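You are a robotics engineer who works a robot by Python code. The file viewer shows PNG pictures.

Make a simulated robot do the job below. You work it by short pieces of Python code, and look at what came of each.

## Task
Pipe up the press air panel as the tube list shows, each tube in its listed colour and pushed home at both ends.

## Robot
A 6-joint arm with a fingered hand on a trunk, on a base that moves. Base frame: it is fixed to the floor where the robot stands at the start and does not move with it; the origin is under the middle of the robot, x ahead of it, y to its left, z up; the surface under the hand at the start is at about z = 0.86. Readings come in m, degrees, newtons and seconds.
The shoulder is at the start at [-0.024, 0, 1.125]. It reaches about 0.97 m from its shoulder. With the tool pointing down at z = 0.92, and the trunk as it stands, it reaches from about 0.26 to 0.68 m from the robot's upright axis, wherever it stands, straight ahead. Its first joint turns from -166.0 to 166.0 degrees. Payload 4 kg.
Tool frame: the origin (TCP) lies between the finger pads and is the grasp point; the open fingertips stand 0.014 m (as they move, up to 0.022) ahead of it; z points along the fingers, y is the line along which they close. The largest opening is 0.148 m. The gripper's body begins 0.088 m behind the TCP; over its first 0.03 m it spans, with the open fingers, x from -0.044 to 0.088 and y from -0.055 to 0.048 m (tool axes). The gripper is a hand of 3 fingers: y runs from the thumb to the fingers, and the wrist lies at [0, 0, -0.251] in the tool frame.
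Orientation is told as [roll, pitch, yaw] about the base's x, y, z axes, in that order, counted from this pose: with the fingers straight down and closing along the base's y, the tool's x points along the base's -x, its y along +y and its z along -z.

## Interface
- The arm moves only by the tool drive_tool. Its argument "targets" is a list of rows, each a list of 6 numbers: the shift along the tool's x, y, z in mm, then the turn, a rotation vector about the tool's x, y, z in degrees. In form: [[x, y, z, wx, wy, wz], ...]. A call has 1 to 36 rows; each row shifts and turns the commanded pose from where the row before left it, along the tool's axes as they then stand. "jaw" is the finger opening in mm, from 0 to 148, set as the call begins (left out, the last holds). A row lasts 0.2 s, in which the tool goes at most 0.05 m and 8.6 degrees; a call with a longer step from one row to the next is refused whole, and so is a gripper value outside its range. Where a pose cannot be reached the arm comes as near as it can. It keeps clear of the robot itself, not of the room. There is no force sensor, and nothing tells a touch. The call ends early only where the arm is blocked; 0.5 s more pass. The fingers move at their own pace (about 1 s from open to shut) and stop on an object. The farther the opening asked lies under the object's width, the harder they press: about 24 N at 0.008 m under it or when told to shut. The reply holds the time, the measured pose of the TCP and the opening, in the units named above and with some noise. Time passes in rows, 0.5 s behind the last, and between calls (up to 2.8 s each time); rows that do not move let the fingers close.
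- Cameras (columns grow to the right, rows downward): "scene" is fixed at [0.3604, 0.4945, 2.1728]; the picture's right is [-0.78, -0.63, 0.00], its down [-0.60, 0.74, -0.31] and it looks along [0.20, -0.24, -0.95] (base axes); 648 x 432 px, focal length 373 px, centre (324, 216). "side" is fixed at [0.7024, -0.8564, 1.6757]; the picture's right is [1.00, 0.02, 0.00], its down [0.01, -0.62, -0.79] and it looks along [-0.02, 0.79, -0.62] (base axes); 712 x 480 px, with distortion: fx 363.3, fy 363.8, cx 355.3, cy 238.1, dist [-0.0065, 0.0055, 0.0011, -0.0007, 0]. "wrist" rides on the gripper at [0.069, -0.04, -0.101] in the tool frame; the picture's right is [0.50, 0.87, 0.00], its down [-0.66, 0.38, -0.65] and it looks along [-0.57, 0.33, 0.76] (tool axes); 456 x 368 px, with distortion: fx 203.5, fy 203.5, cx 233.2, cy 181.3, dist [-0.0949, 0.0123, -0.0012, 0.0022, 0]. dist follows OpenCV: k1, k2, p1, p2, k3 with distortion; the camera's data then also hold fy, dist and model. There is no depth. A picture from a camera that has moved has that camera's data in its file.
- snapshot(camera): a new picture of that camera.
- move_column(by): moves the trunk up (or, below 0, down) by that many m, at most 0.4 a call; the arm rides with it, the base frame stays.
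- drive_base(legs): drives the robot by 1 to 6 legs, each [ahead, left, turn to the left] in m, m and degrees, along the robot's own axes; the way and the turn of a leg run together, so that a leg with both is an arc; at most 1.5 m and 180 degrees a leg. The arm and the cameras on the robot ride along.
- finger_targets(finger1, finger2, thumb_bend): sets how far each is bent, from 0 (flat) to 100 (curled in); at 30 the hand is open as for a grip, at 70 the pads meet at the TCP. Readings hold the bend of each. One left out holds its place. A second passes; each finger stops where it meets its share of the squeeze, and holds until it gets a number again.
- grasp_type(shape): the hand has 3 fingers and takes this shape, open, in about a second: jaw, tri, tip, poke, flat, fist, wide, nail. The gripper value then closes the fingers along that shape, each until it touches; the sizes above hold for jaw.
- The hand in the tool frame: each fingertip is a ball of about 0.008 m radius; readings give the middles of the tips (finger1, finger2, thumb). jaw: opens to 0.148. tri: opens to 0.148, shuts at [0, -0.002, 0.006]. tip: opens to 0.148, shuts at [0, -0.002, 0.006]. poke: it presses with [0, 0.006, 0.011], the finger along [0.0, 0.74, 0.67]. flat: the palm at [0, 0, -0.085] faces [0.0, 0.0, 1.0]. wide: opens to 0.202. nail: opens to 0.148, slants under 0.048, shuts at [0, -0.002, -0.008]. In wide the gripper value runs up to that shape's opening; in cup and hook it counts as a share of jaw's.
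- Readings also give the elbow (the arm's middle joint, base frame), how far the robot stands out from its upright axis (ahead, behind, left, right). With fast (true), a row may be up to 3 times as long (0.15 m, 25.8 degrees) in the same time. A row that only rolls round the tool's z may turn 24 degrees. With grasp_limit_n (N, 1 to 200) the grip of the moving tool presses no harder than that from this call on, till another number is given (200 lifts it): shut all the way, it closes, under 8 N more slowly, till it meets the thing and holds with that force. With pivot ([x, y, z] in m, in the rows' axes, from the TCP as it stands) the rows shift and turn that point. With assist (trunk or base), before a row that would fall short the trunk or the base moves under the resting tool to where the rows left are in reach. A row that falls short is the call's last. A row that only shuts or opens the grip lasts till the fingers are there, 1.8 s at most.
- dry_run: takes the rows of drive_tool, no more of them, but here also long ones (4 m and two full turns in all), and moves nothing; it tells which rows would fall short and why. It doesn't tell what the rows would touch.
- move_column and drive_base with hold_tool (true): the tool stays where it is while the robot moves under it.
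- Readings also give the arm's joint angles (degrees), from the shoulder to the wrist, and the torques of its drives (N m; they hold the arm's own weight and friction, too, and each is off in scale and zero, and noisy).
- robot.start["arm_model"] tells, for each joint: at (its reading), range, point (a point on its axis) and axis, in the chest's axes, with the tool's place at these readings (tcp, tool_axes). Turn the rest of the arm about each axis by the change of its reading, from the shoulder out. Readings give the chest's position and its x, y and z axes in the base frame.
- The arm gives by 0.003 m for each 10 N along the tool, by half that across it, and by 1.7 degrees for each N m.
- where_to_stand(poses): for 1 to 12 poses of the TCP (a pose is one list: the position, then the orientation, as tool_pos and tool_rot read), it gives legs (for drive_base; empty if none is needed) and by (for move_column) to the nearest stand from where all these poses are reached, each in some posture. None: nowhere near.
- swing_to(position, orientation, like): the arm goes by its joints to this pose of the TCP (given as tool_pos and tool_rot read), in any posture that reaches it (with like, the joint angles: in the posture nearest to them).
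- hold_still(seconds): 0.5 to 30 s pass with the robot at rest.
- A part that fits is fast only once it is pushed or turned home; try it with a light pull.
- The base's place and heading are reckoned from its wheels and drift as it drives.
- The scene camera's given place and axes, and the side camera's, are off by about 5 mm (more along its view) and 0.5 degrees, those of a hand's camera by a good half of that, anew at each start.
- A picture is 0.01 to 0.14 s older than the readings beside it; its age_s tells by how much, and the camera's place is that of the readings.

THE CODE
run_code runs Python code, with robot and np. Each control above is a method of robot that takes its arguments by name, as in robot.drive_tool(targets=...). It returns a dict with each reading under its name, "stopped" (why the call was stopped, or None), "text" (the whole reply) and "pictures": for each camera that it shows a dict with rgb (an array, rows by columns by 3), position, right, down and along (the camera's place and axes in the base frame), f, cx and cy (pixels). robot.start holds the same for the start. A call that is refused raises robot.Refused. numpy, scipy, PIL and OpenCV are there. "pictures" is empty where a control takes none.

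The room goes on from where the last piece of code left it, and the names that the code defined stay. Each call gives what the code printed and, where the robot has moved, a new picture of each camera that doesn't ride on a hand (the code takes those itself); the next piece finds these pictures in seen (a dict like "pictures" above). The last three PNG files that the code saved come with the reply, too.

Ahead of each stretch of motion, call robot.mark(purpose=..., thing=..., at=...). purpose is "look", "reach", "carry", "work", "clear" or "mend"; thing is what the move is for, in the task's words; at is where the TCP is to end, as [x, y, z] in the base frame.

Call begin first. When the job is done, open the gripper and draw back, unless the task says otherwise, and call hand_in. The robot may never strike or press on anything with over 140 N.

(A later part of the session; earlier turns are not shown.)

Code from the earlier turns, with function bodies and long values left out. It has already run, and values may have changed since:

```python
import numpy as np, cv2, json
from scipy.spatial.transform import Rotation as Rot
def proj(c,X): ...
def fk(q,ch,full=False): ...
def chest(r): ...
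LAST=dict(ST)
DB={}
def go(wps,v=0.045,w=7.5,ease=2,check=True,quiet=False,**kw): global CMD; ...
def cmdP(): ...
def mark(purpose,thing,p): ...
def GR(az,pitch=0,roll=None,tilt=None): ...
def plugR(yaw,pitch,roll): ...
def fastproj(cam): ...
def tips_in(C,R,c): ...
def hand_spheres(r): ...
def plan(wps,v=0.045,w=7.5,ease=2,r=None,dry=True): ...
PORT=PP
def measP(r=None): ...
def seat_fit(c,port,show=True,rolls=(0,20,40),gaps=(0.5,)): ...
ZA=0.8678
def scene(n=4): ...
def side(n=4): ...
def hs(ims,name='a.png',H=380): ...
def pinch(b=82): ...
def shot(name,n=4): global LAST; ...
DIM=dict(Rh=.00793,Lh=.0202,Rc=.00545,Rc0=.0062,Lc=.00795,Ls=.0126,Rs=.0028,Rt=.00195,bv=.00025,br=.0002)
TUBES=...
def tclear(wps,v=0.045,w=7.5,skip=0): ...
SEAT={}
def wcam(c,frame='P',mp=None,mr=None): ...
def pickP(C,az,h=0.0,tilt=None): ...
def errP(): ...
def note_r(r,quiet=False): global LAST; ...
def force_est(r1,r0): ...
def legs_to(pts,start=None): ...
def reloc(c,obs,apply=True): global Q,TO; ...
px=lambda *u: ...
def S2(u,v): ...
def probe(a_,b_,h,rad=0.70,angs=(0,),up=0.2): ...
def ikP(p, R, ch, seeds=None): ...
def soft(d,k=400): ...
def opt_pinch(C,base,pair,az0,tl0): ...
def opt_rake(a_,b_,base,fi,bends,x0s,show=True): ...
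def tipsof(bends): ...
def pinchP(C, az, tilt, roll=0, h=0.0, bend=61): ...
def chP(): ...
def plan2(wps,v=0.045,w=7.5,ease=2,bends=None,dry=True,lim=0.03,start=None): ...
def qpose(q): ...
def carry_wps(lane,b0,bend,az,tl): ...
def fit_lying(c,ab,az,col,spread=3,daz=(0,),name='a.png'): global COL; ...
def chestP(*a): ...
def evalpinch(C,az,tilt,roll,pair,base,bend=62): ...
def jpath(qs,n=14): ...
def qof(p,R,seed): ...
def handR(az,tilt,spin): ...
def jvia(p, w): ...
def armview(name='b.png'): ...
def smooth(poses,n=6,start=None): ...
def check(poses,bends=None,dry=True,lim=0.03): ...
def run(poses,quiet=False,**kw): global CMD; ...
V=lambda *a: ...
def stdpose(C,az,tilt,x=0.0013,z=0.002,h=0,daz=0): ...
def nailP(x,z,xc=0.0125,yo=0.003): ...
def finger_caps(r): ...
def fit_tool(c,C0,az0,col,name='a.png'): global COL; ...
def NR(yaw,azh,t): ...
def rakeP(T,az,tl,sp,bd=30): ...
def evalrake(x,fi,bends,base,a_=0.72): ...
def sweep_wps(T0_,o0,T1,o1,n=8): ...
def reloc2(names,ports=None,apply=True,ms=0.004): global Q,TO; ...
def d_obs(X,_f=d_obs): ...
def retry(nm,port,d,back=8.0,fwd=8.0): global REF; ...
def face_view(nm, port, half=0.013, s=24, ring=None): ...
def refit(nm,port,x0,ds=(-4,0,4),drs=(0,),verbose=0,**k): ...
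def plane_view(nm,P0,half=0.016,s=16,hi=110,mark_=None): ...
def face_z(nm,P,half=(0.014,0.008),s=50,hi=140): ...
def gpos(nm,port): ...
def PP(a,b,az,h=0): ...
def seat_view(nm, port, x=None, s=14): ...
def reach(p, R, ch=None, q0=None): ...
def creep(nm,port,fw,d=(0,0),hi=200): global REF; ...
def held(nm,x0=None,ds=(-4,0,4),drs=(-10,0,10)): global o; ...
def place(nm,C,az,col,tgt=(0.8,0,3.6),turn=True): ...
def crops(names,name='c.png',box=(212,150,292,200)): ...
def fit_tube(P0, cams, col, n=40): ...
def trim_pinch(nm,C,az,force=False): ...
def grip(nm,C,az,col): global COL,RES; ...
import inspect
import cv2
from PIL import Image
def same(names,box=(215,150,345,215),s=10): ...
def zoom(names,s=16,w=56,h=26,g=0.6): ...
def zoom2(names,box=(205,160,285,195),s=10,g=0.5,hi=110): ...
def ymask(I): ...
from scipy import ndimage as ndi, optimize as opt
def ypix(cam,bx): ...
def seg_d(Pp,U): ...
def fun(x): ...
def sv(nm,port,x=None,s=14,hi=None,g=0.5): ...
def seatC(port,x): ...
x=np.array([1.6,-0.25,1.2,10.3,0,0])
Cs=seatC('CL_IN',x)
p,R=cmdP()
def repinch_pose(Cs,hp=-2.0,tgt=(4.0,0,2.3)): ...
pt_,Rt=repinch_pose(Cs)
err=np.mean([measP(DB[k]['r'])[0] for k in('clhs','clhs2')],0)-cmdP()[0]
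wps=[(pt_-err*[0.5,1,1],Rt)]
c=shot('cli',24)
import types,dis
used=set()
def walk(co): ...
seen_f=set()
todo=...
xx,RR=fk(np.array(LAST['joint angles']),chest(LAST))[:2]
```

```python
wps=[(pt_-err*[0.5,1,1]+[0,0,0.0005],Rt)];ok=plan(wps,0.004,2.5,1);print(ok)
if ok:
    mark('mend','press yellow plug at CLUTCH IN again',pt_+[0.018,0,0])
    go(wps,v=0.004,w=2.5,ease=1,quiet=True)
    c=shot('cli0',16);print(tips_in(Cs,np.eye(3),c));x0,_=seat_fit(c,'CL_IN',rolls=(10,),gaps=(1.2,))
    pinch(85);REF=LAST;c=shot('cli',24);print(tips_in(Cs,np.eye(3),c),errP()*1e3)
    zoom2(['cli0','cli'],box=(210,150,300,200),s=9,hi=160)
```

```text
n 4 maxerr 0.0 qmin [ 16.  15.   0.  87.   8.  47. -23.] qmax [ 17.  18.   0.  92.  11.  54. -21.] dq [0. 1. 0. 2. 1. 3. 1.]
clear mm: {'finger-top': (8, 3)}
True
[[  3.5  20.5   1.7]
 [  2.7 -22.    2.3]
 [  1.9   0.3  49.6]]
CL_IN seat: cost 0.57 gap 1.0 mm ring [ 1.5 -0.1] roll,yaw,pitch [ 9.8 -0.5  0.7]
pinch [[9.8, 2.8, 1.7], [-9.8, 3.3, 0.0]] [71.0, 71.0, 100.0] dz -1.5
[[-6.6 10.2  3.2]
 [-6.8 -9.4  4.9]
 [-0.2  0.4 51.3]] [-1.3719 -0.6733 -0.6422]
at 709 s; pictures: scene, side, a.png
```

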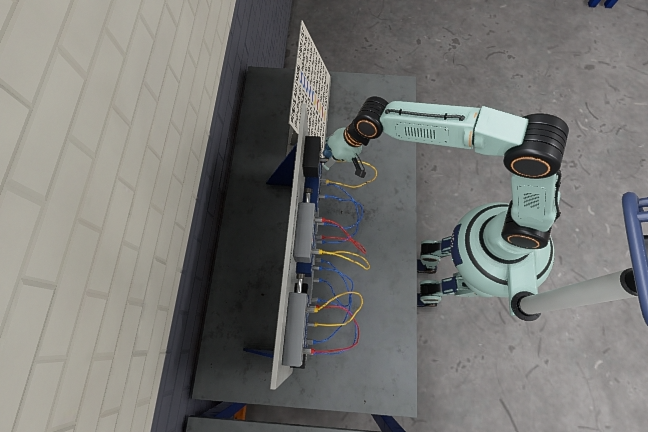

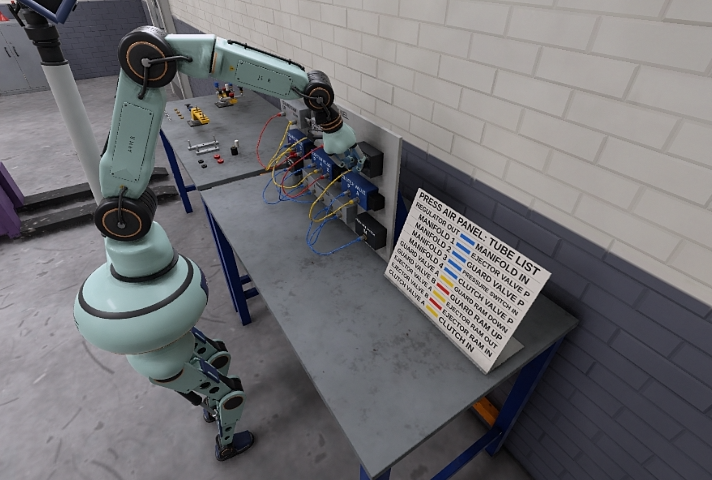

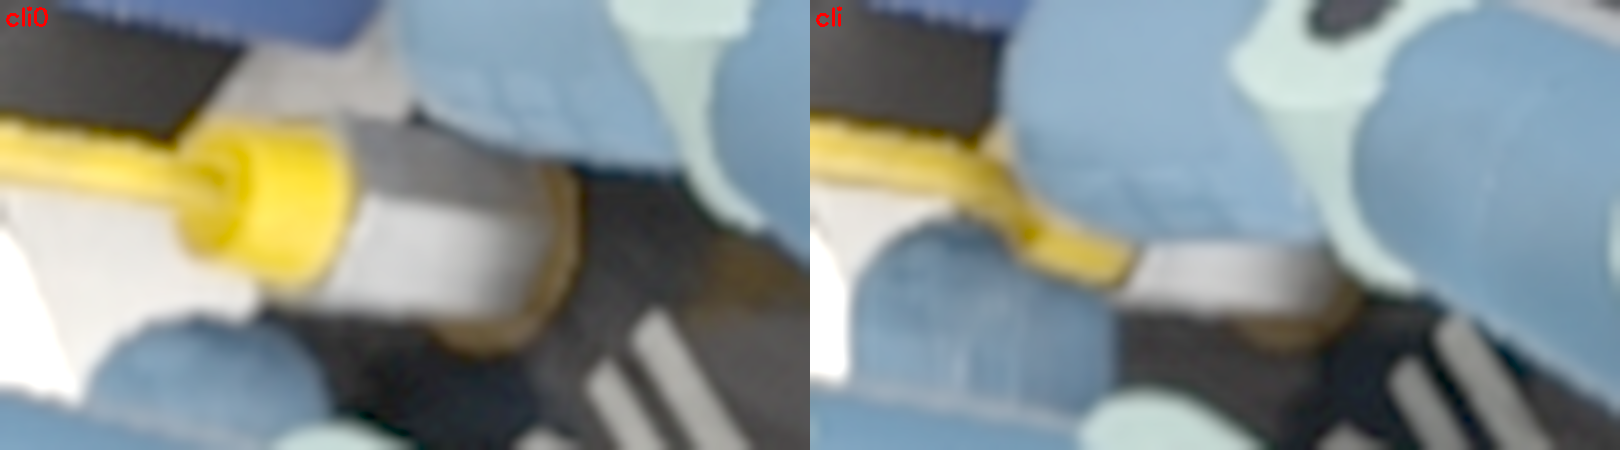

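```python
p,R=cmdP()
go([(p+[0.0195,0,0],R)],v=0.005,ease=1,quiet=True);print('F',np.round(force_est(LAST,REF),1),np.round(errP()*1e3,1),np.round(np.array(LAST['fingertips'][:2])*1e3,1).tolist());c=shot('clj',12)
go([(p+[-0.001,0,0],R)],v=0.008,ease=1,quiet=True);print('F',np.round(force_est(LAST,REF),1),np.round(errP()*1e3,1),np.round(np.array(LAST['fingertips'][:2])*1e3,1).tolist());c=shot('clk',24)
out=[sv(k,'CL_IN',x0) for k in('cli','clj','clk','cli0')]
Image.fromarray(np.vstack([np.hstack(out[i:i+2]) for i in range(0,4,2)])).save('b.png')
zoom2(['cli','clk'],box=(225,165,290,200),s=12,hi=160)
```

```text
F [20.6 -1.4  0.8] [-10.2  -0.7   0.1] [[11.4, -5.7, -3.0], [-9.9, -5.6, -3.4]]
F [-3.3 -0.   0.7] [ 0.5 -1.5 -2.2] [[10.4, 2.3, -0.2], [-10.2, 2.7, -0.2]]
at 712 s; pictures: scene, side, b.png, a.png
```

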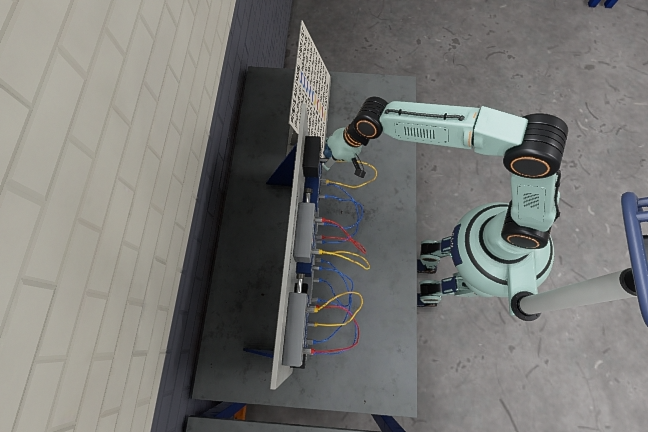

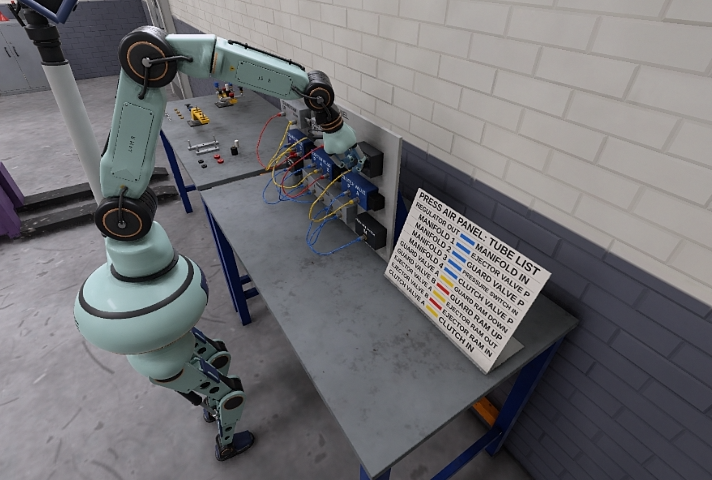

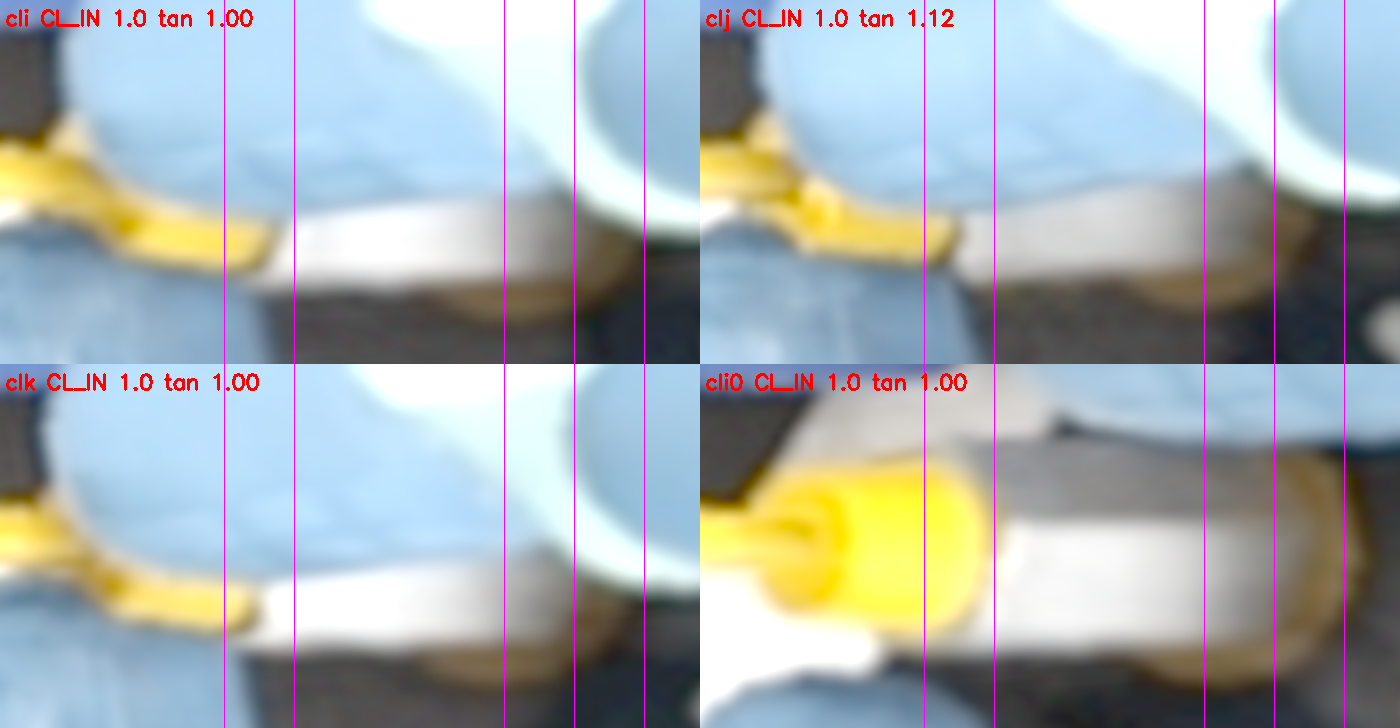

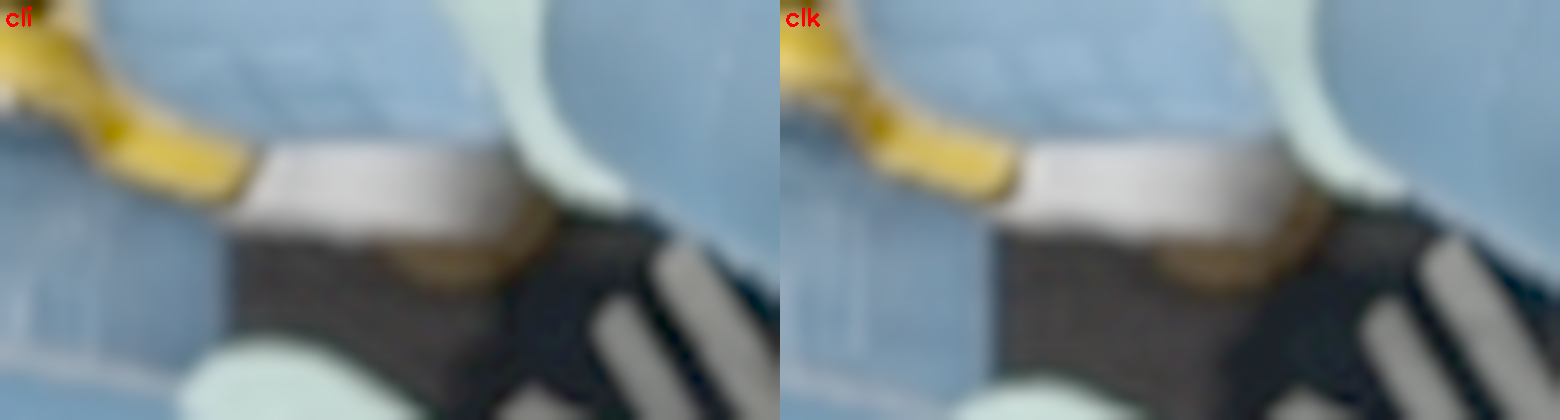

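```python
mark('clear','yellow tube 10 at CLUTCH IN',cmdP()[0]); note_r(robot.finger_targets(finger1=61,finger2=61),True); c=shot('clks',40)
x,_=seat_fit(c,'CL_IN',rolls=(10,),gaps=(1.2,));SEAT['CL_IN']=x
for q in('CV_A','CV_P'):
    print(q,[round(seat_fit(DB[k],q,show=False,rolls=(SEAT[q][3],),gaps=(g,))[0][2],1) for k in('clks','cli0','clk','clj','clhs2','clc2','cle2') for g in(0.3,1.8)])
sc,sd=scene(),side();cw=wcam(c)
ims=[]
for cam,bx,s in((sc,(315,145,395,205),8),(sd,(295,150,375,235),6),(cw,(0,0,456,368),1.4)):
    I=cam['rgb'][bx[1]:bx[3],bx[0]:bx[2]];ims.append(cv2.resize(I,None,fx=s,fy=s,interpolation=cv2.INTER_CUBIC))
hs(ims,H=480)
```

```text
CL_IN seat: cost 0.58 gap -0.1 mm ring [ 0.1 -0.4] roll,yaw,pitch [ 9.4 -1.   1.1]
CV_A [np.float64(1.5), np.float64(2.0), np.float64(1.8), np.float64(2.1), np.float64(1.7), np.float64(1.9), np.float64(2.5), np.float64(2.1), np.float64(1.9), np.float64(1.8), np.float64(1.9), np.float64(1.7), np.float64(1.8), np.float64(1.8)]
CV_P [np.float64(0.9), np.float64(1.5), np.float64(0.7), np.float64(1.3), np.float64(1.2), np.float64(1.8), np.float64(1.4), np.float64(1.7), np.float64(1.7), np.float64(1.5), np.float64(1.1), np.float64(0.9), np.float64(1.2), np.float64(2.1)]
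at 713 s; pictures: scene, side, a.png
```

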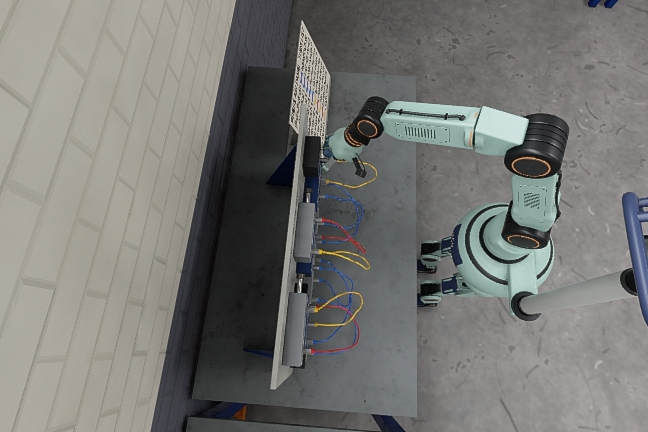

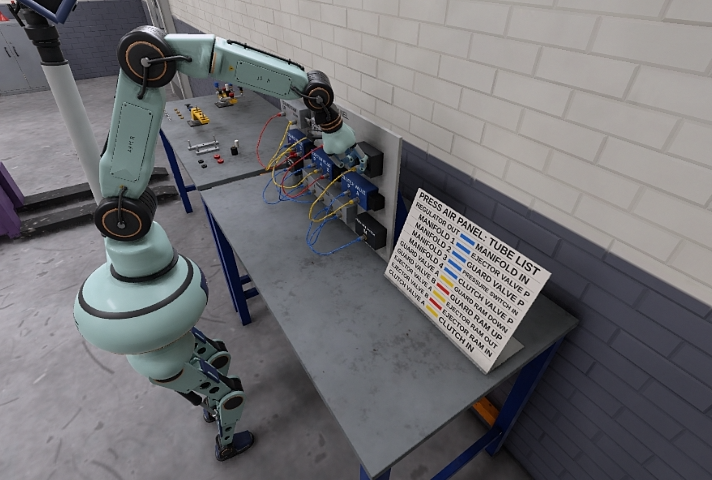

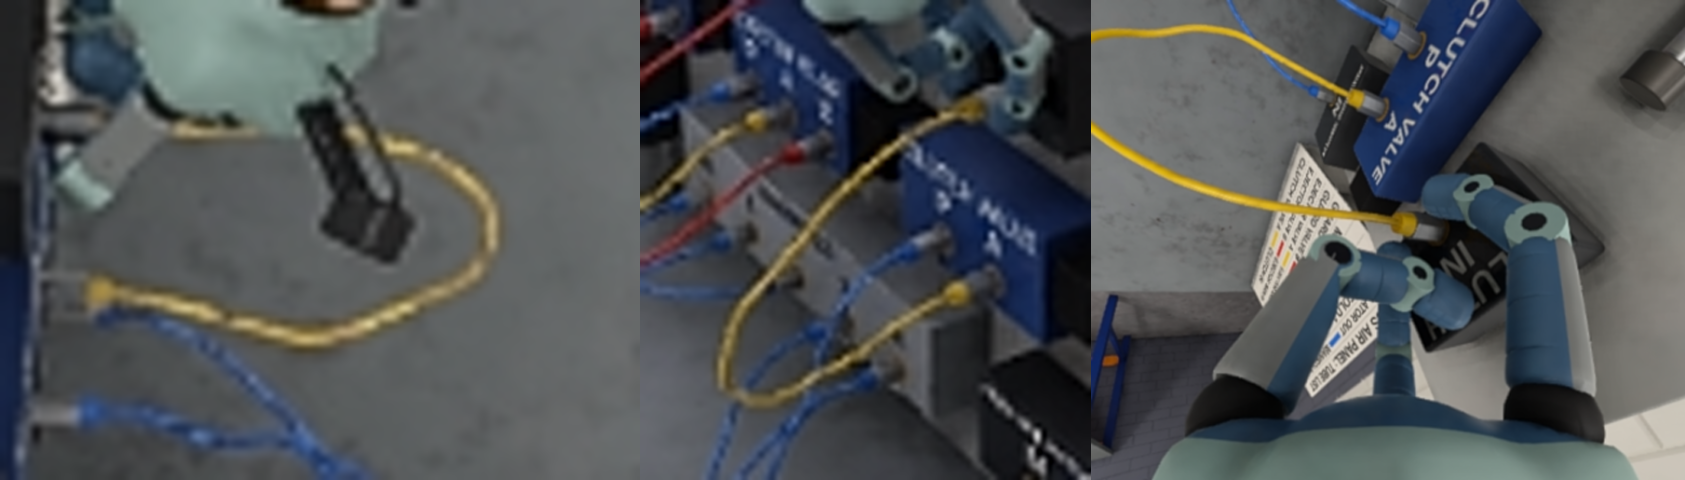

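```python
def reg(a,b,box):
    Ia=cv2.resize(DB[a]['rgb'][box[1]-4:box[3]+4,box[0]-4:box[2]+4].astype(np.float32),None,fx=10,fy=10,interpolation=cv2.INTER_CUBIC)
    Ib=cv2.resize(DB[b]['rgb'][box[1]:box[3],box[0]:box[2]].astype(np.float32),None,fx=10,fy=10,interpolation=cv2.INTER_CUBIC)
    m=cv2.matchTemplate(Ia,Ib,cv2.TM_CCOEFF_NORMED);_,v,_,l=cv2.minMaxLoc(m);return (40-np.array(l))/10,round(v,3)
print('collar',reg('cli0','clks',(226,163,252,183)),'letters',reg('cli0','clks',(272,183,292,203)),'ring',reg('cli0','clks',(262,170,278,192)))
Ps=ypix(sd,(305,166,352,220));Pw=ypix(cw,(0,15,235,175));Pc=ypix(sc,(330,159,380,190));print(len(Ps),len(Pw),len(Pc))
Ea=PORT['CV_A']-[0.029,0,0];Eb=PORT['CL_IN']-[0.029,0,0]
Nn=19;th=np.linspace(0,np.pi,Nn);Xi=np.array([Ea+(Eb-Ea)*(1-np.cos(a_))/2+np.sin(a_)**0.7*V(-0.15,0,-0.05) for a_ in th])
def fun2(x):
    X=np.vstack([Ea,x.reshape(-1,3),Eb]);L_=np.linalg.norm(np.diff(X,axis=0),axis=1)
    return np.r_[seg_d(Ps,proj(sd,X))*.5,seg_d(Pw[::3],proj(cw,X))*.2,seg_d(Pc,proj(sc,X))*.5,(L_-0.387/(Nn-1))*2000,np.diff(X,2,axis=0).ravel()*200]
r_=opt.least_squares(fun2,Xi[1:-1].ravel(),max_nfev=60,loss='soft_l1');Xl=np.vstack([Ea,r_.x.reshape(-1,3),Eb]);print(np.round(Xl,3))
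Y10=np.vstack([np.linspace(Xl[i],Xl[i+1],6)[:-1] for i in range(Nn-1)]);TUBES['y10']=Y10[8:]
zoom2(['cli0','clks'],box=(215,155,300,205),s=9,hi=160)
```

```text
collar (array([ 0.9, -0.8]), 0.987) letters (array([ 0.5, -0.5]), 0.995) ring (array([ 0.6, -0.3]), 0.993)
177 3765 136
[[ 0.603 -0.288  1.061]
 [ 0.582 -0.287  1.056]
 [ 0.562 -0.286  1.05 ]
 [ 0.541 -0.285  1.042]
 [ 0.52  -0.284  1.039]
 [ 0.499 -0.289  1.042]
 [ 0.481 -0.297  1.052]
 [ 0.464 -0.3    1.065]
 [ 0.455 -0.305  1.084]
 [ 0.458 -0.313  1.104]
 [ 0.468 -0.318  1.123]
 [ 0.483 -0.32   1.138]
 [ 0.501 -0.319  1.15 ]
 [ 0.518 -0.315  1.163]
 [ 0.517 -0.301  1.179]
 [ 0.537 -0.308  1.175]
 [ 0.56  -0.308  1.176]
 [ 0.582 -0.304  1.178]
 [ 0.604 -0.303  1.181]]
at 713 s; pictures: a.png
```

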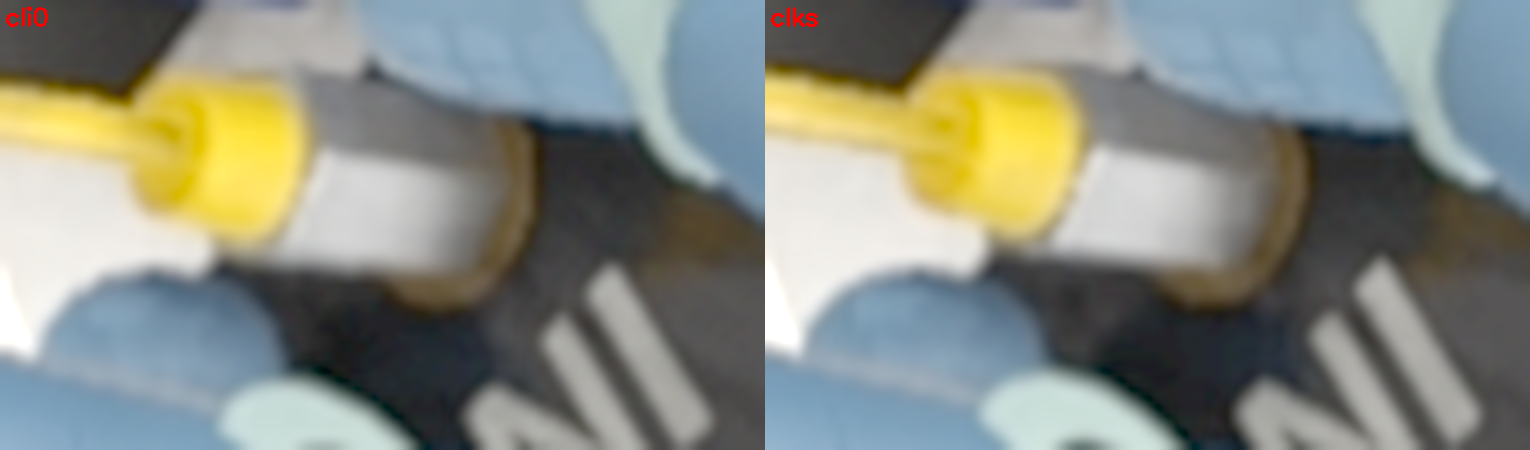

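```python
Rx=lambda a_:Rot.from_euler('X',a_,degrees=True).as_matrix()
Ry=lambda a_:Rot.from_euler('Y',a_,degrees=True).as_matrix()
TUBES['clplug']=np.array([PORT['CL_IN']-[s_,0,0]+0.006*V(0,np.cos(a_),np.sin(a_)) for s_ in np.linspace(0,0.028,5) for a_ in np.linspace(0,6.28,6)])
TUBES['cpplug']=np.array([PORT['CV_P']-[s_,0,0]+0.006*V(0,np.cos(a_),np.sin(a_)) for s_ in np.linspace(0,0.028,5) for a_ in np.linspace(0,6.28,6)])
CsA=seatC('CV_A',np.array([0,-0.3,1.0]))
def side_pose(phi,tgt=(4.0,0,2.3),hp=-1.0):
    Rt=Rx(phi)@Ry(-hp)@GR(0);g=np.mean(LAST['fingertips'][:2],0)
    return CsA+Rx(phi)@V(*tgt)*1e-3-Rt@g,Rt
p,R=cmdP()
for phi in (50,60,70,80):
    pe,Re=side_pose(phi);ph,_=side_pose(phi,(-8,0,24))
    wps=[(p+[-0.014,-0.002,0.024],R),(V(0.572,-0.345,1.20),Rx(phi*0.4)@GR(0)),(V(0.572,-0.35,1.12),Rx(phi*0.9)@GR(0)),(ph,Re),(pe,Re)];v=[0.018,0.03,0.035,0.025,0.012]
    print('phi',phi,np.round(pe,3));tclear(wps,v,skip=2);tclear(wps[-1:],1.0,w=90) if 0 else None
    S_,nf=hand_spheres(LAST);Z=pe+S_[:,:3]@Re.T
    print('  at end',{k:(round((np.linalg.norm(Z[:,None]-T_[None],axis=2).min(1)-S_[:,3]-0.002).min()*1e3),int((np.linalg.norm(Z[:,None]-T_[None],axis=2).min(1)-S_[:,3]).argmin())) for k,T_ in TUBES.items() if k in('y10','t5','t4','clplug','cpplug')})
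    print(' ',plan(wps,v))
```

```text
phi 50 [ 0.602 -0.29   1.063]
tubes {'y10': (-21, 14, 'cam'), 'clplug': (14, 3, 'finger'), 'cpplug': (28, 14, 'finger')} of 15
  at end {'t4': (98, 13), 't5': (35, 0), 'y10': (-21, 52), 'clplug': (32, 9), 'cpplug': (28, 0)}
n 15 maxerr 0.0 qmin [ 17.  13.   0.  88.  11.  47. -58.] qmax [ 38.  39.   0.  92.  62.  73. -23.] dq [5. 4. 0. 1. 9. 5. 7.]
clear mm: {'finger-top': (11, 0), 'finger-mid': (9, 14), 'hand-mid': (29, 14)}
  True
phi 60 [ 0.602 -0.29   1.063]
tubes {'y10': (-12, 15, 'cam'), 'clplug': (14, 3, 'finger')} of 16
  at end {'t4': (93, 16), 't5': (39, 0), 'y10': (-12, 52), 'clplug': (39, 8), 'cpplug': (32, 0)}
n 16 maxerr 0.0 qmin [ 17.  13.   0.  85.  11.  47. -57.] qmax [ 40.  44.   0.  92.  67.  81. -23.] dq [5. 5. 0. 1. 9. 5. 7.]
clear mm: {'finger-top': (11, 0), 'finger-mid': (9, 15), 'hand-mid': (27, 15)}
  True
phi 70 [ 0.602 -0.29   1.062]
tubes {'y10': (4, 16, 'cam'), 'clplug': (15, 3, 'finger')} of 17
  at end {'t4': (84, 20), 't5': (43, 0), 'y10': (4, 52), 'clplug': (46, 8), 'cpplug': (36, 0)}
n 17 maxerr 0.0 qmin [ 17.  13.   0.  83.  11.  47. -56.] qmax [ 41.  49.   0.  92.  71.  88. -23.] dq [5. 5. 0. 2. 9. 5. 7.]
clear mm: {'finger-top': (11, 0), 'finger-mid': (9, 16)}
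  True
phi 80 [ 0.602 -0.29   1.062]
tubes {'y10': (19, 8, 'finger'), 'clplug': (15, 3, 'finger')} of 18
  at end {'t4': (73, 20), 't5': (46, 0), 'y10': (20, 52), 'clplug': (55, 8), 'cpplug': (39, 0)}
n 18 maxerr 0.0 qmin [ 17.  13.   0.  81.  11.  47. -55.] qmax [ 42.  54.   0.  92.  76.  95. -23.] dq [5. 5. 0. 2. 9. 6. 7.]
clear mm: {'finger-top': (11, 0), 'finger-mid': (9, 17)}
  True
at 713 s; pictures: scene, side
```

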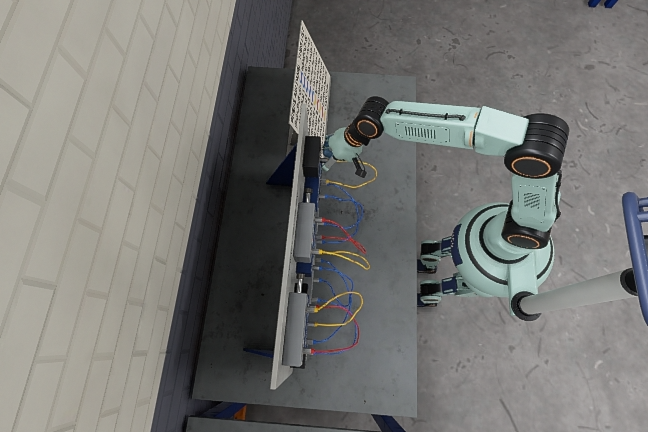

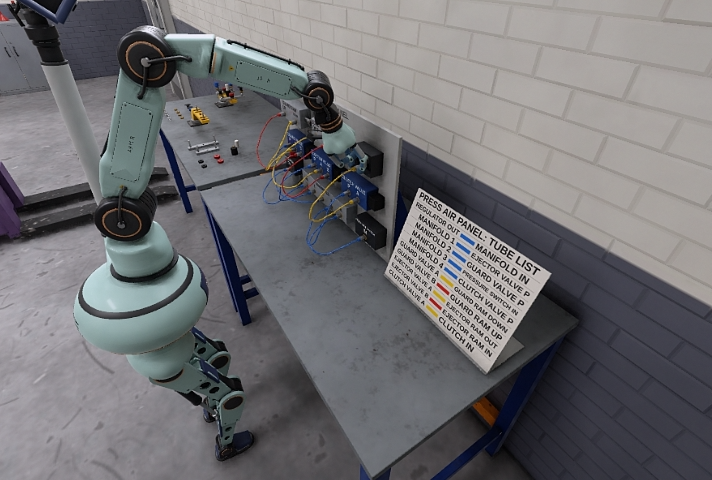

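```python
phi=82;p,R=cmdP();pe,Re=side_pose(phi);ph,_=side_pose(phi,(-2,0,18))
wps=[(p+[-0.014,-0.002,0.024],R),(V(0.572,-0.348,1.20),Rx(phi*0.4)@GR(0)),(V(0.575,-0.355,1.12),Rx(phi*0.9)@GR(0)),(ph+[-0.006,-0.015,0.003],Re),(ph,Re)];v=[0.018,0.03,0.035,0.025,0.012]
tclear(wps,v,skip=2);ok=plan(wps,v);print(ok)
if ok:
    mark('mend','press yellow plug at CLUTCH VALVE A again',pe);go(wps,v)
    c=shot('cvp',30);x,im=seat_fit(c,'CV_A',rolls=(4,),gaps=(0.3,1.8));print(tips_in(seatC('CV_A',x),Rx(phi),c))
    hs([im,cv2.resize(c['rgb'].astype(np.uint8),None,fx=2,fy=2)],H=600)
```

```text
tubes {'y10': (20, 3, 'finger'), 'clplug': (15, 3, 'finger')} of 18
n 18 maxerr 0.0 qmin [ 17.  13.   0.  79.  11.  47. -54.] qmax [ 43.  55.   0.  92.  76.  97. -23.] dq [4. 5. 0. 2. 9. 5. 6.]
clear mm: {'finger-top': (11, 0), 'finger-mid': (15, 17)}
True
t 717.2 stop None P [ 0.5949 -0.3085  1.0649] err [-1.  -2.8  1. ] q [38.3, 55.4, 0.0, 79.3, 75.9, 96.4, -53.6]
CV_A seat: cost 0.69 gap 1.2 mm ring [0.8 1.8] roll,yaw,pitch [7.6 0.4 1.6]
[[ -2.4  19.5  20.6]
 [ -1.9 -21.8  20.7]
 [ -5.5  -0.5  67.8]]
at 717 s; pictures: scene, side, a.png
```

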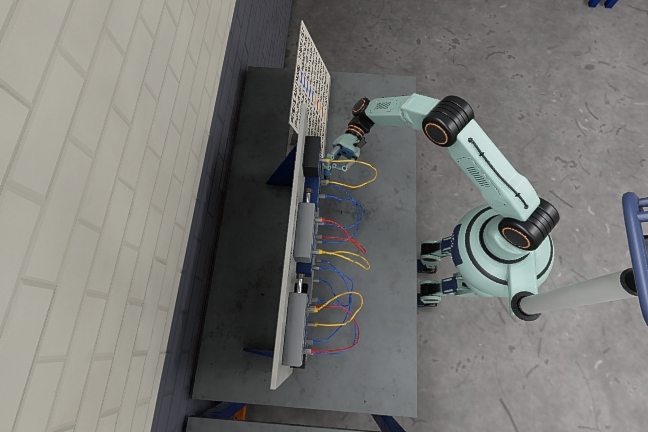

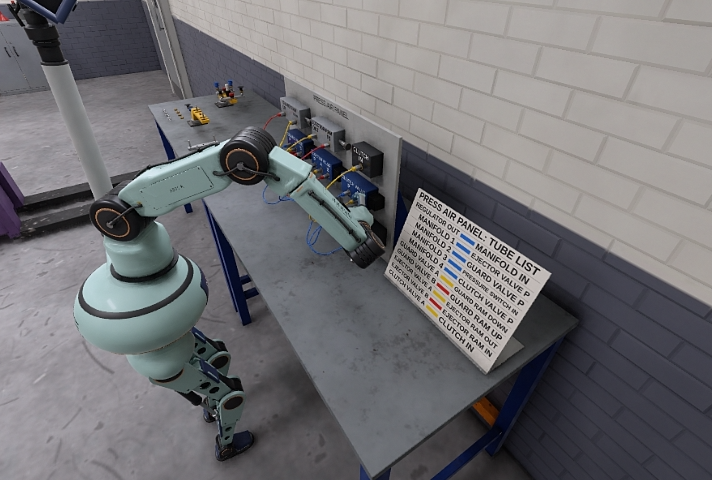

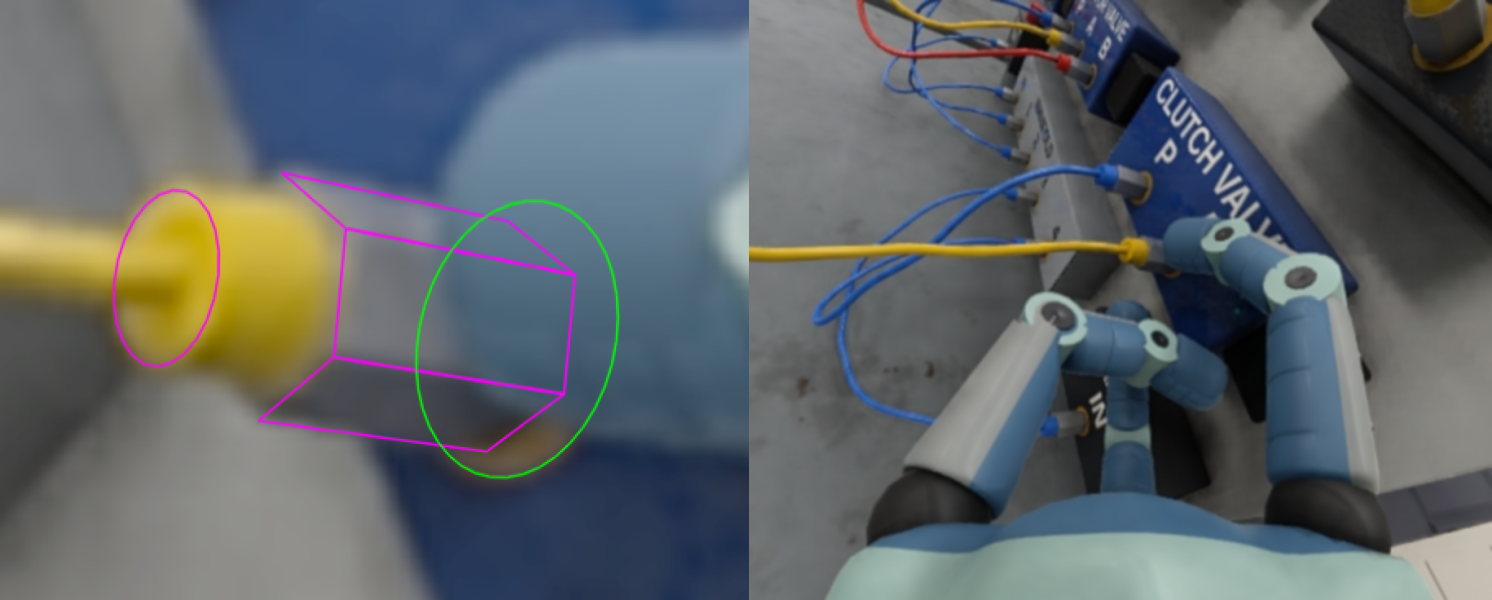

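```python
tp=tips_in(seatC('CV_A',x),Rx(phi),c)[:2].mean(0);p,R=cmdP()
d_=Rx(phi)@((V(3.5,0,2.6)-tp)*1e-3*[1,0.9,0.96])
go([(p+d_*[0.8,0.6,0.6],R),(p+d_,R)],v=[0.01,0.006],ease=1,quiet=True)
c=shot('cvq0',40);xq,im=seat_fit(c,'CV_A',rolls=(6,),gaps=(0.3,1.8));print(tips_in(seatC('CV_A',xq),Rx(phi),c),errP()*1e3)
xp,im2=seat_fit(c,'CV_P',rolls=(-8,),gaps=(0.3,1.8))
hs([im,im2,c['rgb'].astype(np.uint8)],H=420)
```

```text
CV_A seat: cost 0.60 gap 0.9 mm ring [2.2 0.7] roll,yaw,pitch [6.6 0.9 1.4]
[[  3.6  20.3   3. ]
 [  4.1 -21.    3.1]
 [  0.5   0.3  50.3]] [-0.1587 -1.2365 -0.2173]
CV_P seat: cost 0.61 gap 1.0 mm ring [1.4 0.8] roll,yaw,pitch [-10.4   0.5   1.9]
at 718 s; pictures: scene, side, a.png
```

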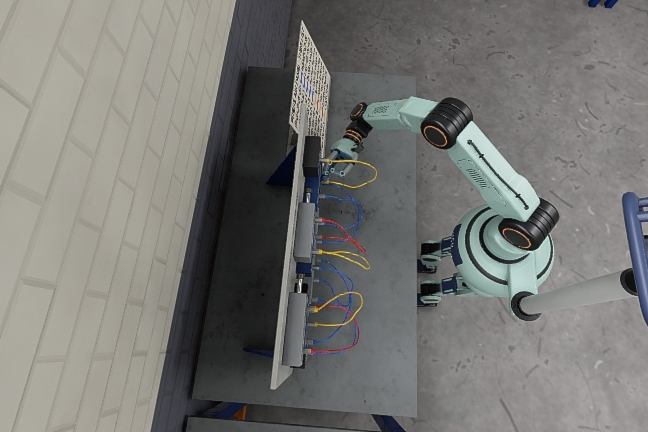

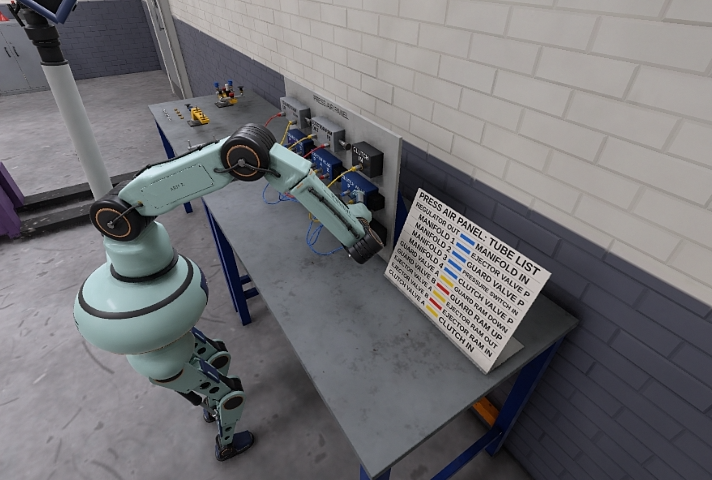

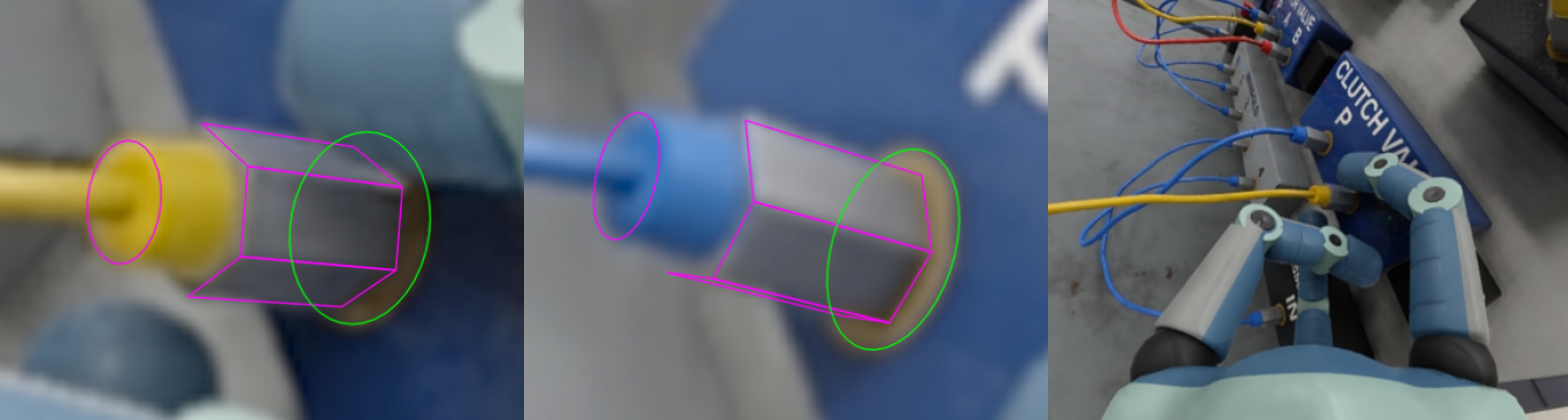

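```python
pinch(85);REF=LAST;c=shot('cvq',24);tt=tips_in(seatC('CV_A',xq),Rx(phi),c);print(tt)
if (tt[0,1]-tt[1,1])/2>9.2 and abs(tt[:2,2].mean()-4.5)<2.2:
    p,R=cmdP()
    go([(p+[0.018,0,0],R)],v=0.005,ease=1,quiet=True);print('F',np.round(force_est(LAST,REF),1),np.round(errP()*1e3,1),np.round(np.array(LAST['fingertips'][:2])*1e3,1).tolist());c=shot('cvr',12)
    zoom2(['cvq','cvr'],box=(210,155,300,205),s=9,hi=160)
```

```text
pinch [[10.4, 3.4, 1.8], [-11.4, 4.0, 0.6]] [71.0, 70.0, 100.0] dz -0.5
[[ -5.7  10.    3.7]
 [ -5.6 -11.8   5. ]
 [  0.3  -0.4  51.8]]
F [19.6  1.6 -1.3] [-8.9 -3.  -0.2] [[9.7, -4.8, -2.1], [-9.5, -5.5, -2.1]]
at 721 s; pictures: scene, side, a.png
```

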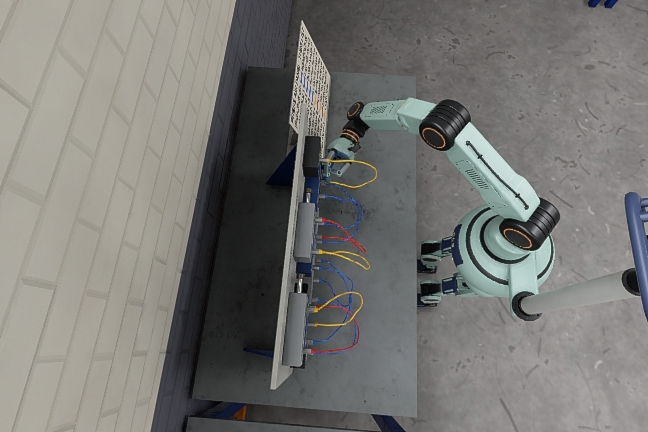

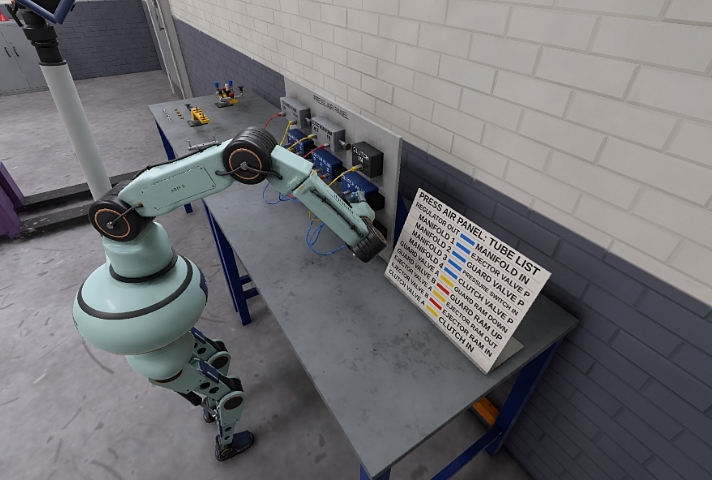

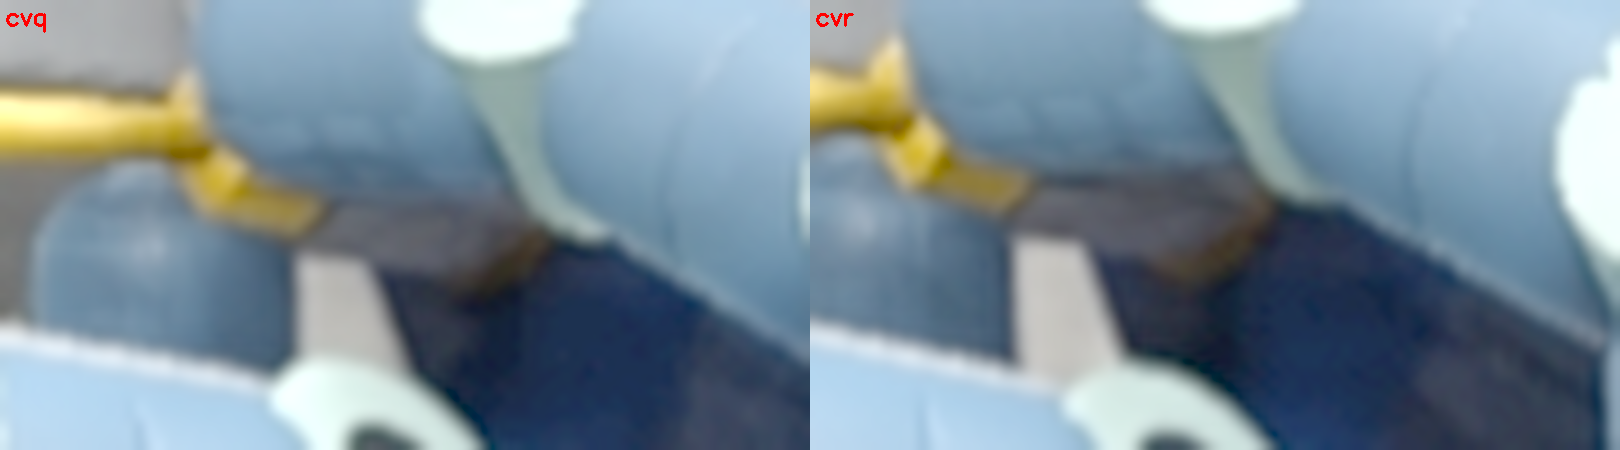

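```python
go([(p+[-0.004,0,0],R)],v=0.008,ease=1,quiet=True);print('F',np.round(force_est(LAST,REF),1),np.round(errP()*1e3,1),np.round(np.array(LAST['fingertips'][:2])*1e3,1).tolist());c=shot('cvs',16)
mark('clear','yellow tube 10 at CLUTCH VALVE A',cmdP()[0]); note_r(robot.finger_targets(finger1=61,finger2=61),True); c=shot('cvss',40)
x,im=seat_fit(c,'CV_A',rolls=(6,),gaps=(0.3,1.8));xp,im2=seat_fit(c,'CV_P',rolls=(-8,),gaps=(0.3,1.8))
out=[sv('cvq0','CV_A',xq),sv('cvss','CV_A',x),sv('cvq','CV_A',xq),sv('cvs','CV_A',xq)]
Image.fromarray(np.vstack([np.hstack(out[i:i+2]) for i in range(0,4,2)])).save('a.png')
```

```text
F [-3.6  0.8 -2.3] [-0.9 -1.  -1.3] [[10.5, 5.5, 2.5], [-8.9, 6.1, 2.0]]
CV_A seat: cost 0.64 gap 1.6 mm ring [1.1 1.1] roll,yaw,pitch [6.6 0.3 1.3]
CV_P seat: cost 0.61 gap 1.6 mm ring [0.4 0.8] roll,yaw,pitch [-11.8   1.3   1.3]
at 723 s; pictures: scene, side, a.png
```

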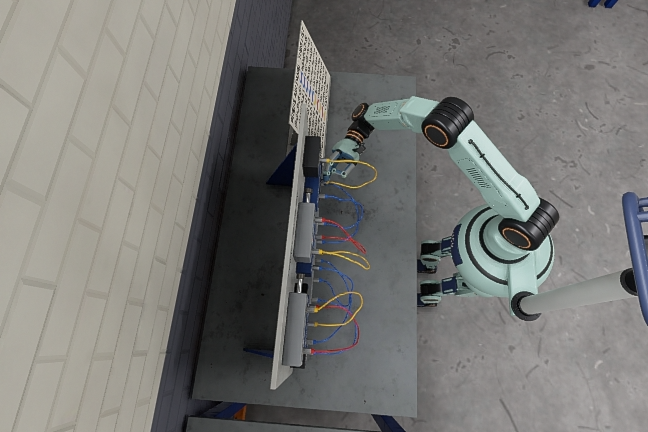

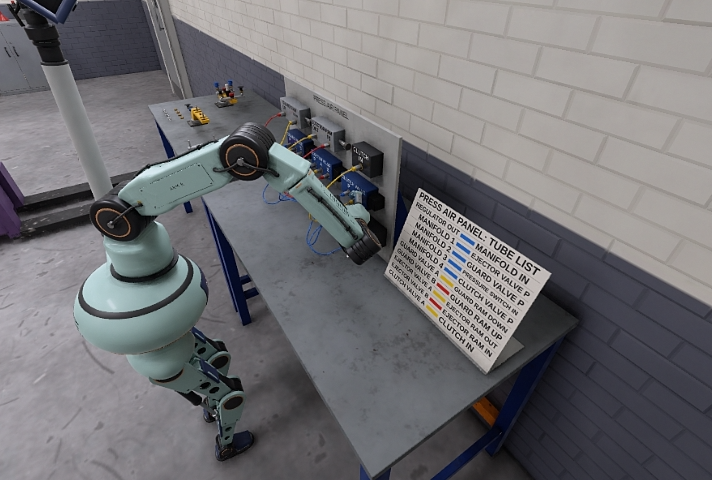

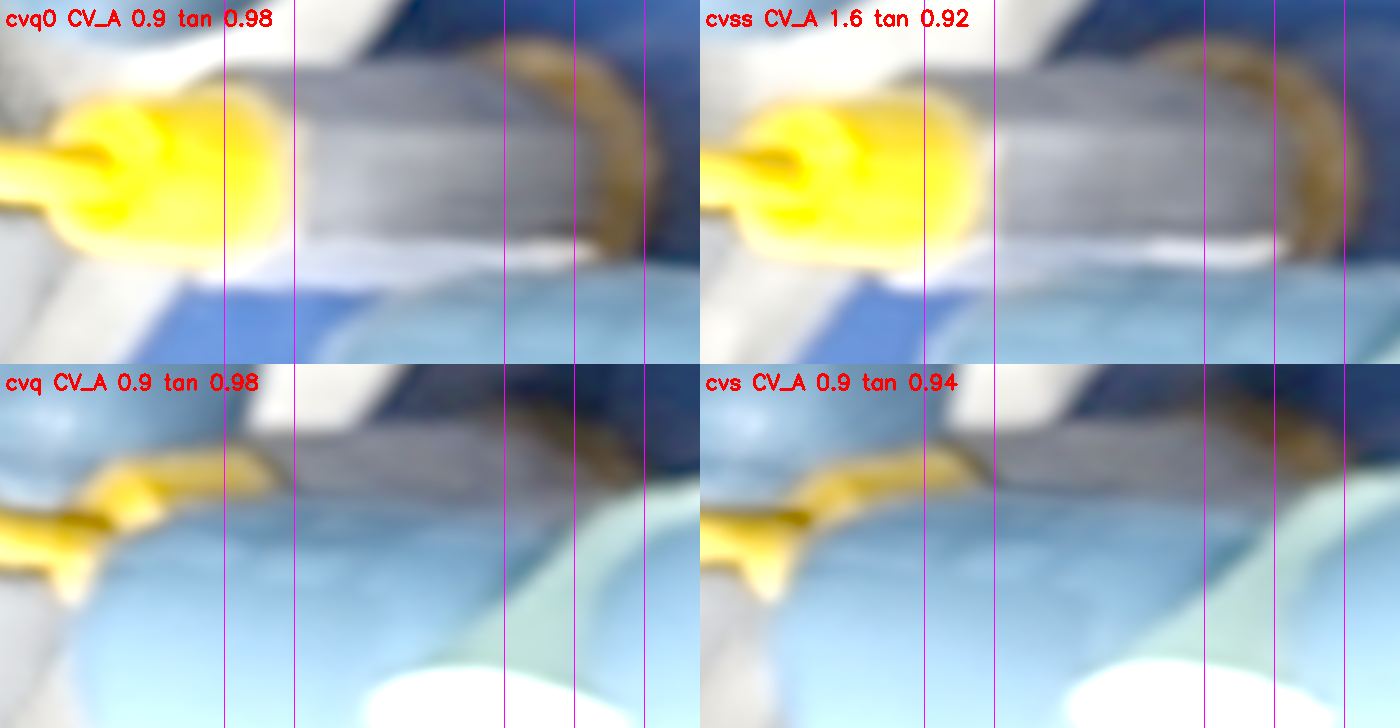

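```python
import matplotlib;matplotlib.use('Agg');import matplotlib.pyplot as plt
def prof(nm,port,x,band=(-2.5,2.5)):
    cw=wcam(DB[nm]);Pc=PORT[port]+[0,x[0]*1e-3,x[1]*1e-3]
    d=cw['position']-Pc;w=np.cross([1,0,0],d);w/=np.linalg.norm(w);cot=-d[0]/np.hypot(d[1],d[2])
    aa=np.arange(-38,16,0.05);Aq,Bq=np.meshgrid(aa*1e-3,np.linspace(*band,11)*1e-3)
    X=Pc+Aq.reshape(-1,1)*V(1,0,0)+Bq.reshape(-1,1)*w;uv=fastproj(cw)(X).astype(np.float32)
    I=cv2.remap(cw['rgb'].astype(np.float32),uv[:,0].reshape(Aq.shape),uv[:,1].reshape(Aq.shape),cv2.INTER_CUBIC).mean(0)
    return aa,I,cot
fig,ax=plt.subplots(4,1,figsize=(15,13))
for j,port in enumerate(('CV_A','CV_P')):
    for nm,xx,ls in(('cvq0',xq if j==0 else np.array([1.4,0.8]),'-'),('cvss',x if j==0 else xp,'--')):
        aa,I,cot=prof(nm,port,xx);ax[2*j].plot(aa,I[:,0]-I[:,2],ls,label=f'{port} {nm} R-B cot {cot:.2f}');ax[2*j+1].plot(aa,I.mean(1),ls,label='lum')
for a_ in ax:a_.legend();a_.set_xticks(np.arange(-38,17,2));a_.grid()
plt.tight_layout();plt.savefig('a.png',dpi=100);plt.close()
out=[sv('cvq0','CV_P',np.array([1.4,0.8,1.0])),sv('cvss','CV_P',xp)];Image.fromarray(np.hstack(out)).save('b.png')
```

```text
Traceback (most recent call last):
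  File "code448", line 1, in <module>
    import matplotlib;matplotlib.use('Agg');import matplotlib.pyplot as plt
    ^^^^^^^^^^^^^^^^^
ModuleNotFoundError: No module named 'matplotlib'
at 723 s; pictures: none, as the robot has not moved
```

```python
def prof(nm,port,x,band=(-2.5,2.5)):
    cw=wcam(DB[nm]);Pc=PORT[port]+[0,x[0]*1e-3,x[1]*1e-3]
    d=cw['position']-Pc;w=np.cross([1,0,0],d);w/=np.linalg.norm(w);cot=-d[0]/np.hypot(d[1],d[2])
    aa=np.arange(-38,16,0.05);Aq,Bq=np.meshgrid(aa*1e-3,np.linspace(*band,11)*1e-3)
    X=Pc+Aq.reshape(-1,1)*V(1,0,0)+Bq.reshape(-1,1)*w;uv=fastproj(cw)(X).astype(np.float32)
    I=cv2.remap(cw['rgb'].astype(np.float32),uv[:,0].reshape(Aq.shape),uv[:,1].reshape(Aq.shape),cv2.INTER_CUBIC).mean(0)
    return aa,I,cot
def plotp(curves,H=260,Wd=1500):
    im=np.full((H,Wd,3),255,np.uint8);lo=min(c_[1].min() for c_ in curves);hi=max(c_[1].max() for c_ in curves)
    fx=lambda a_:((a_+38)/54*Wd)
    for k in range(-38,17,2):cv2.line(im,(int(fx(k)),0),(int(fx(k)),H),(220,220,220),1);cv2.putText(im,str(k),(int(fx(k)),12),0,0.4,(0,0,0),1)
    for (aa,y,lab),col,j in zip(curves,[(255,0,0),(0,0,255),(0,150,0),(200,0,200)],range(9)):
        cv2.polylines(im,[np.c_[fx(aa),H-10-(y-lo)/(hi-lo)*(H-30)].astype(np.int32)],False,col,2,cv2.LINE_AA);cv2.putText(im,lab,(700,40+18*j),0,0.5,col,1)
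    return im
ims=[]
for j,port in enumerate(('CV_A','CV_P')):
    P_=[(nm,)+prof(nm,port,xx) for nm,xx in(('cvq0',xq if j==0 else np.array([1.4,0.8])),('cvss',x if j==0 else xp))]
    ims.append(plotp([(aa,I[:,0]-I[:,2],f'{port} {nm} R-B cot {cot:.2f}') for nm,aa,I,cot in P_]));ims.append(plotp([(aa,I.mean(1),'lum') for nm,aa,I,cot in P_]))
Image.fromarray(np.vstack(ims)).save('a.png')
out=[sv('cvq0','CV_P',np.array([1.4,0.8,1.0])),sv('cvss','CV_P',xp)];Image.fromarray(np.hstack(out)).save('b.png')
```

```text
at 723 s; pictures: a.png, b.png
```

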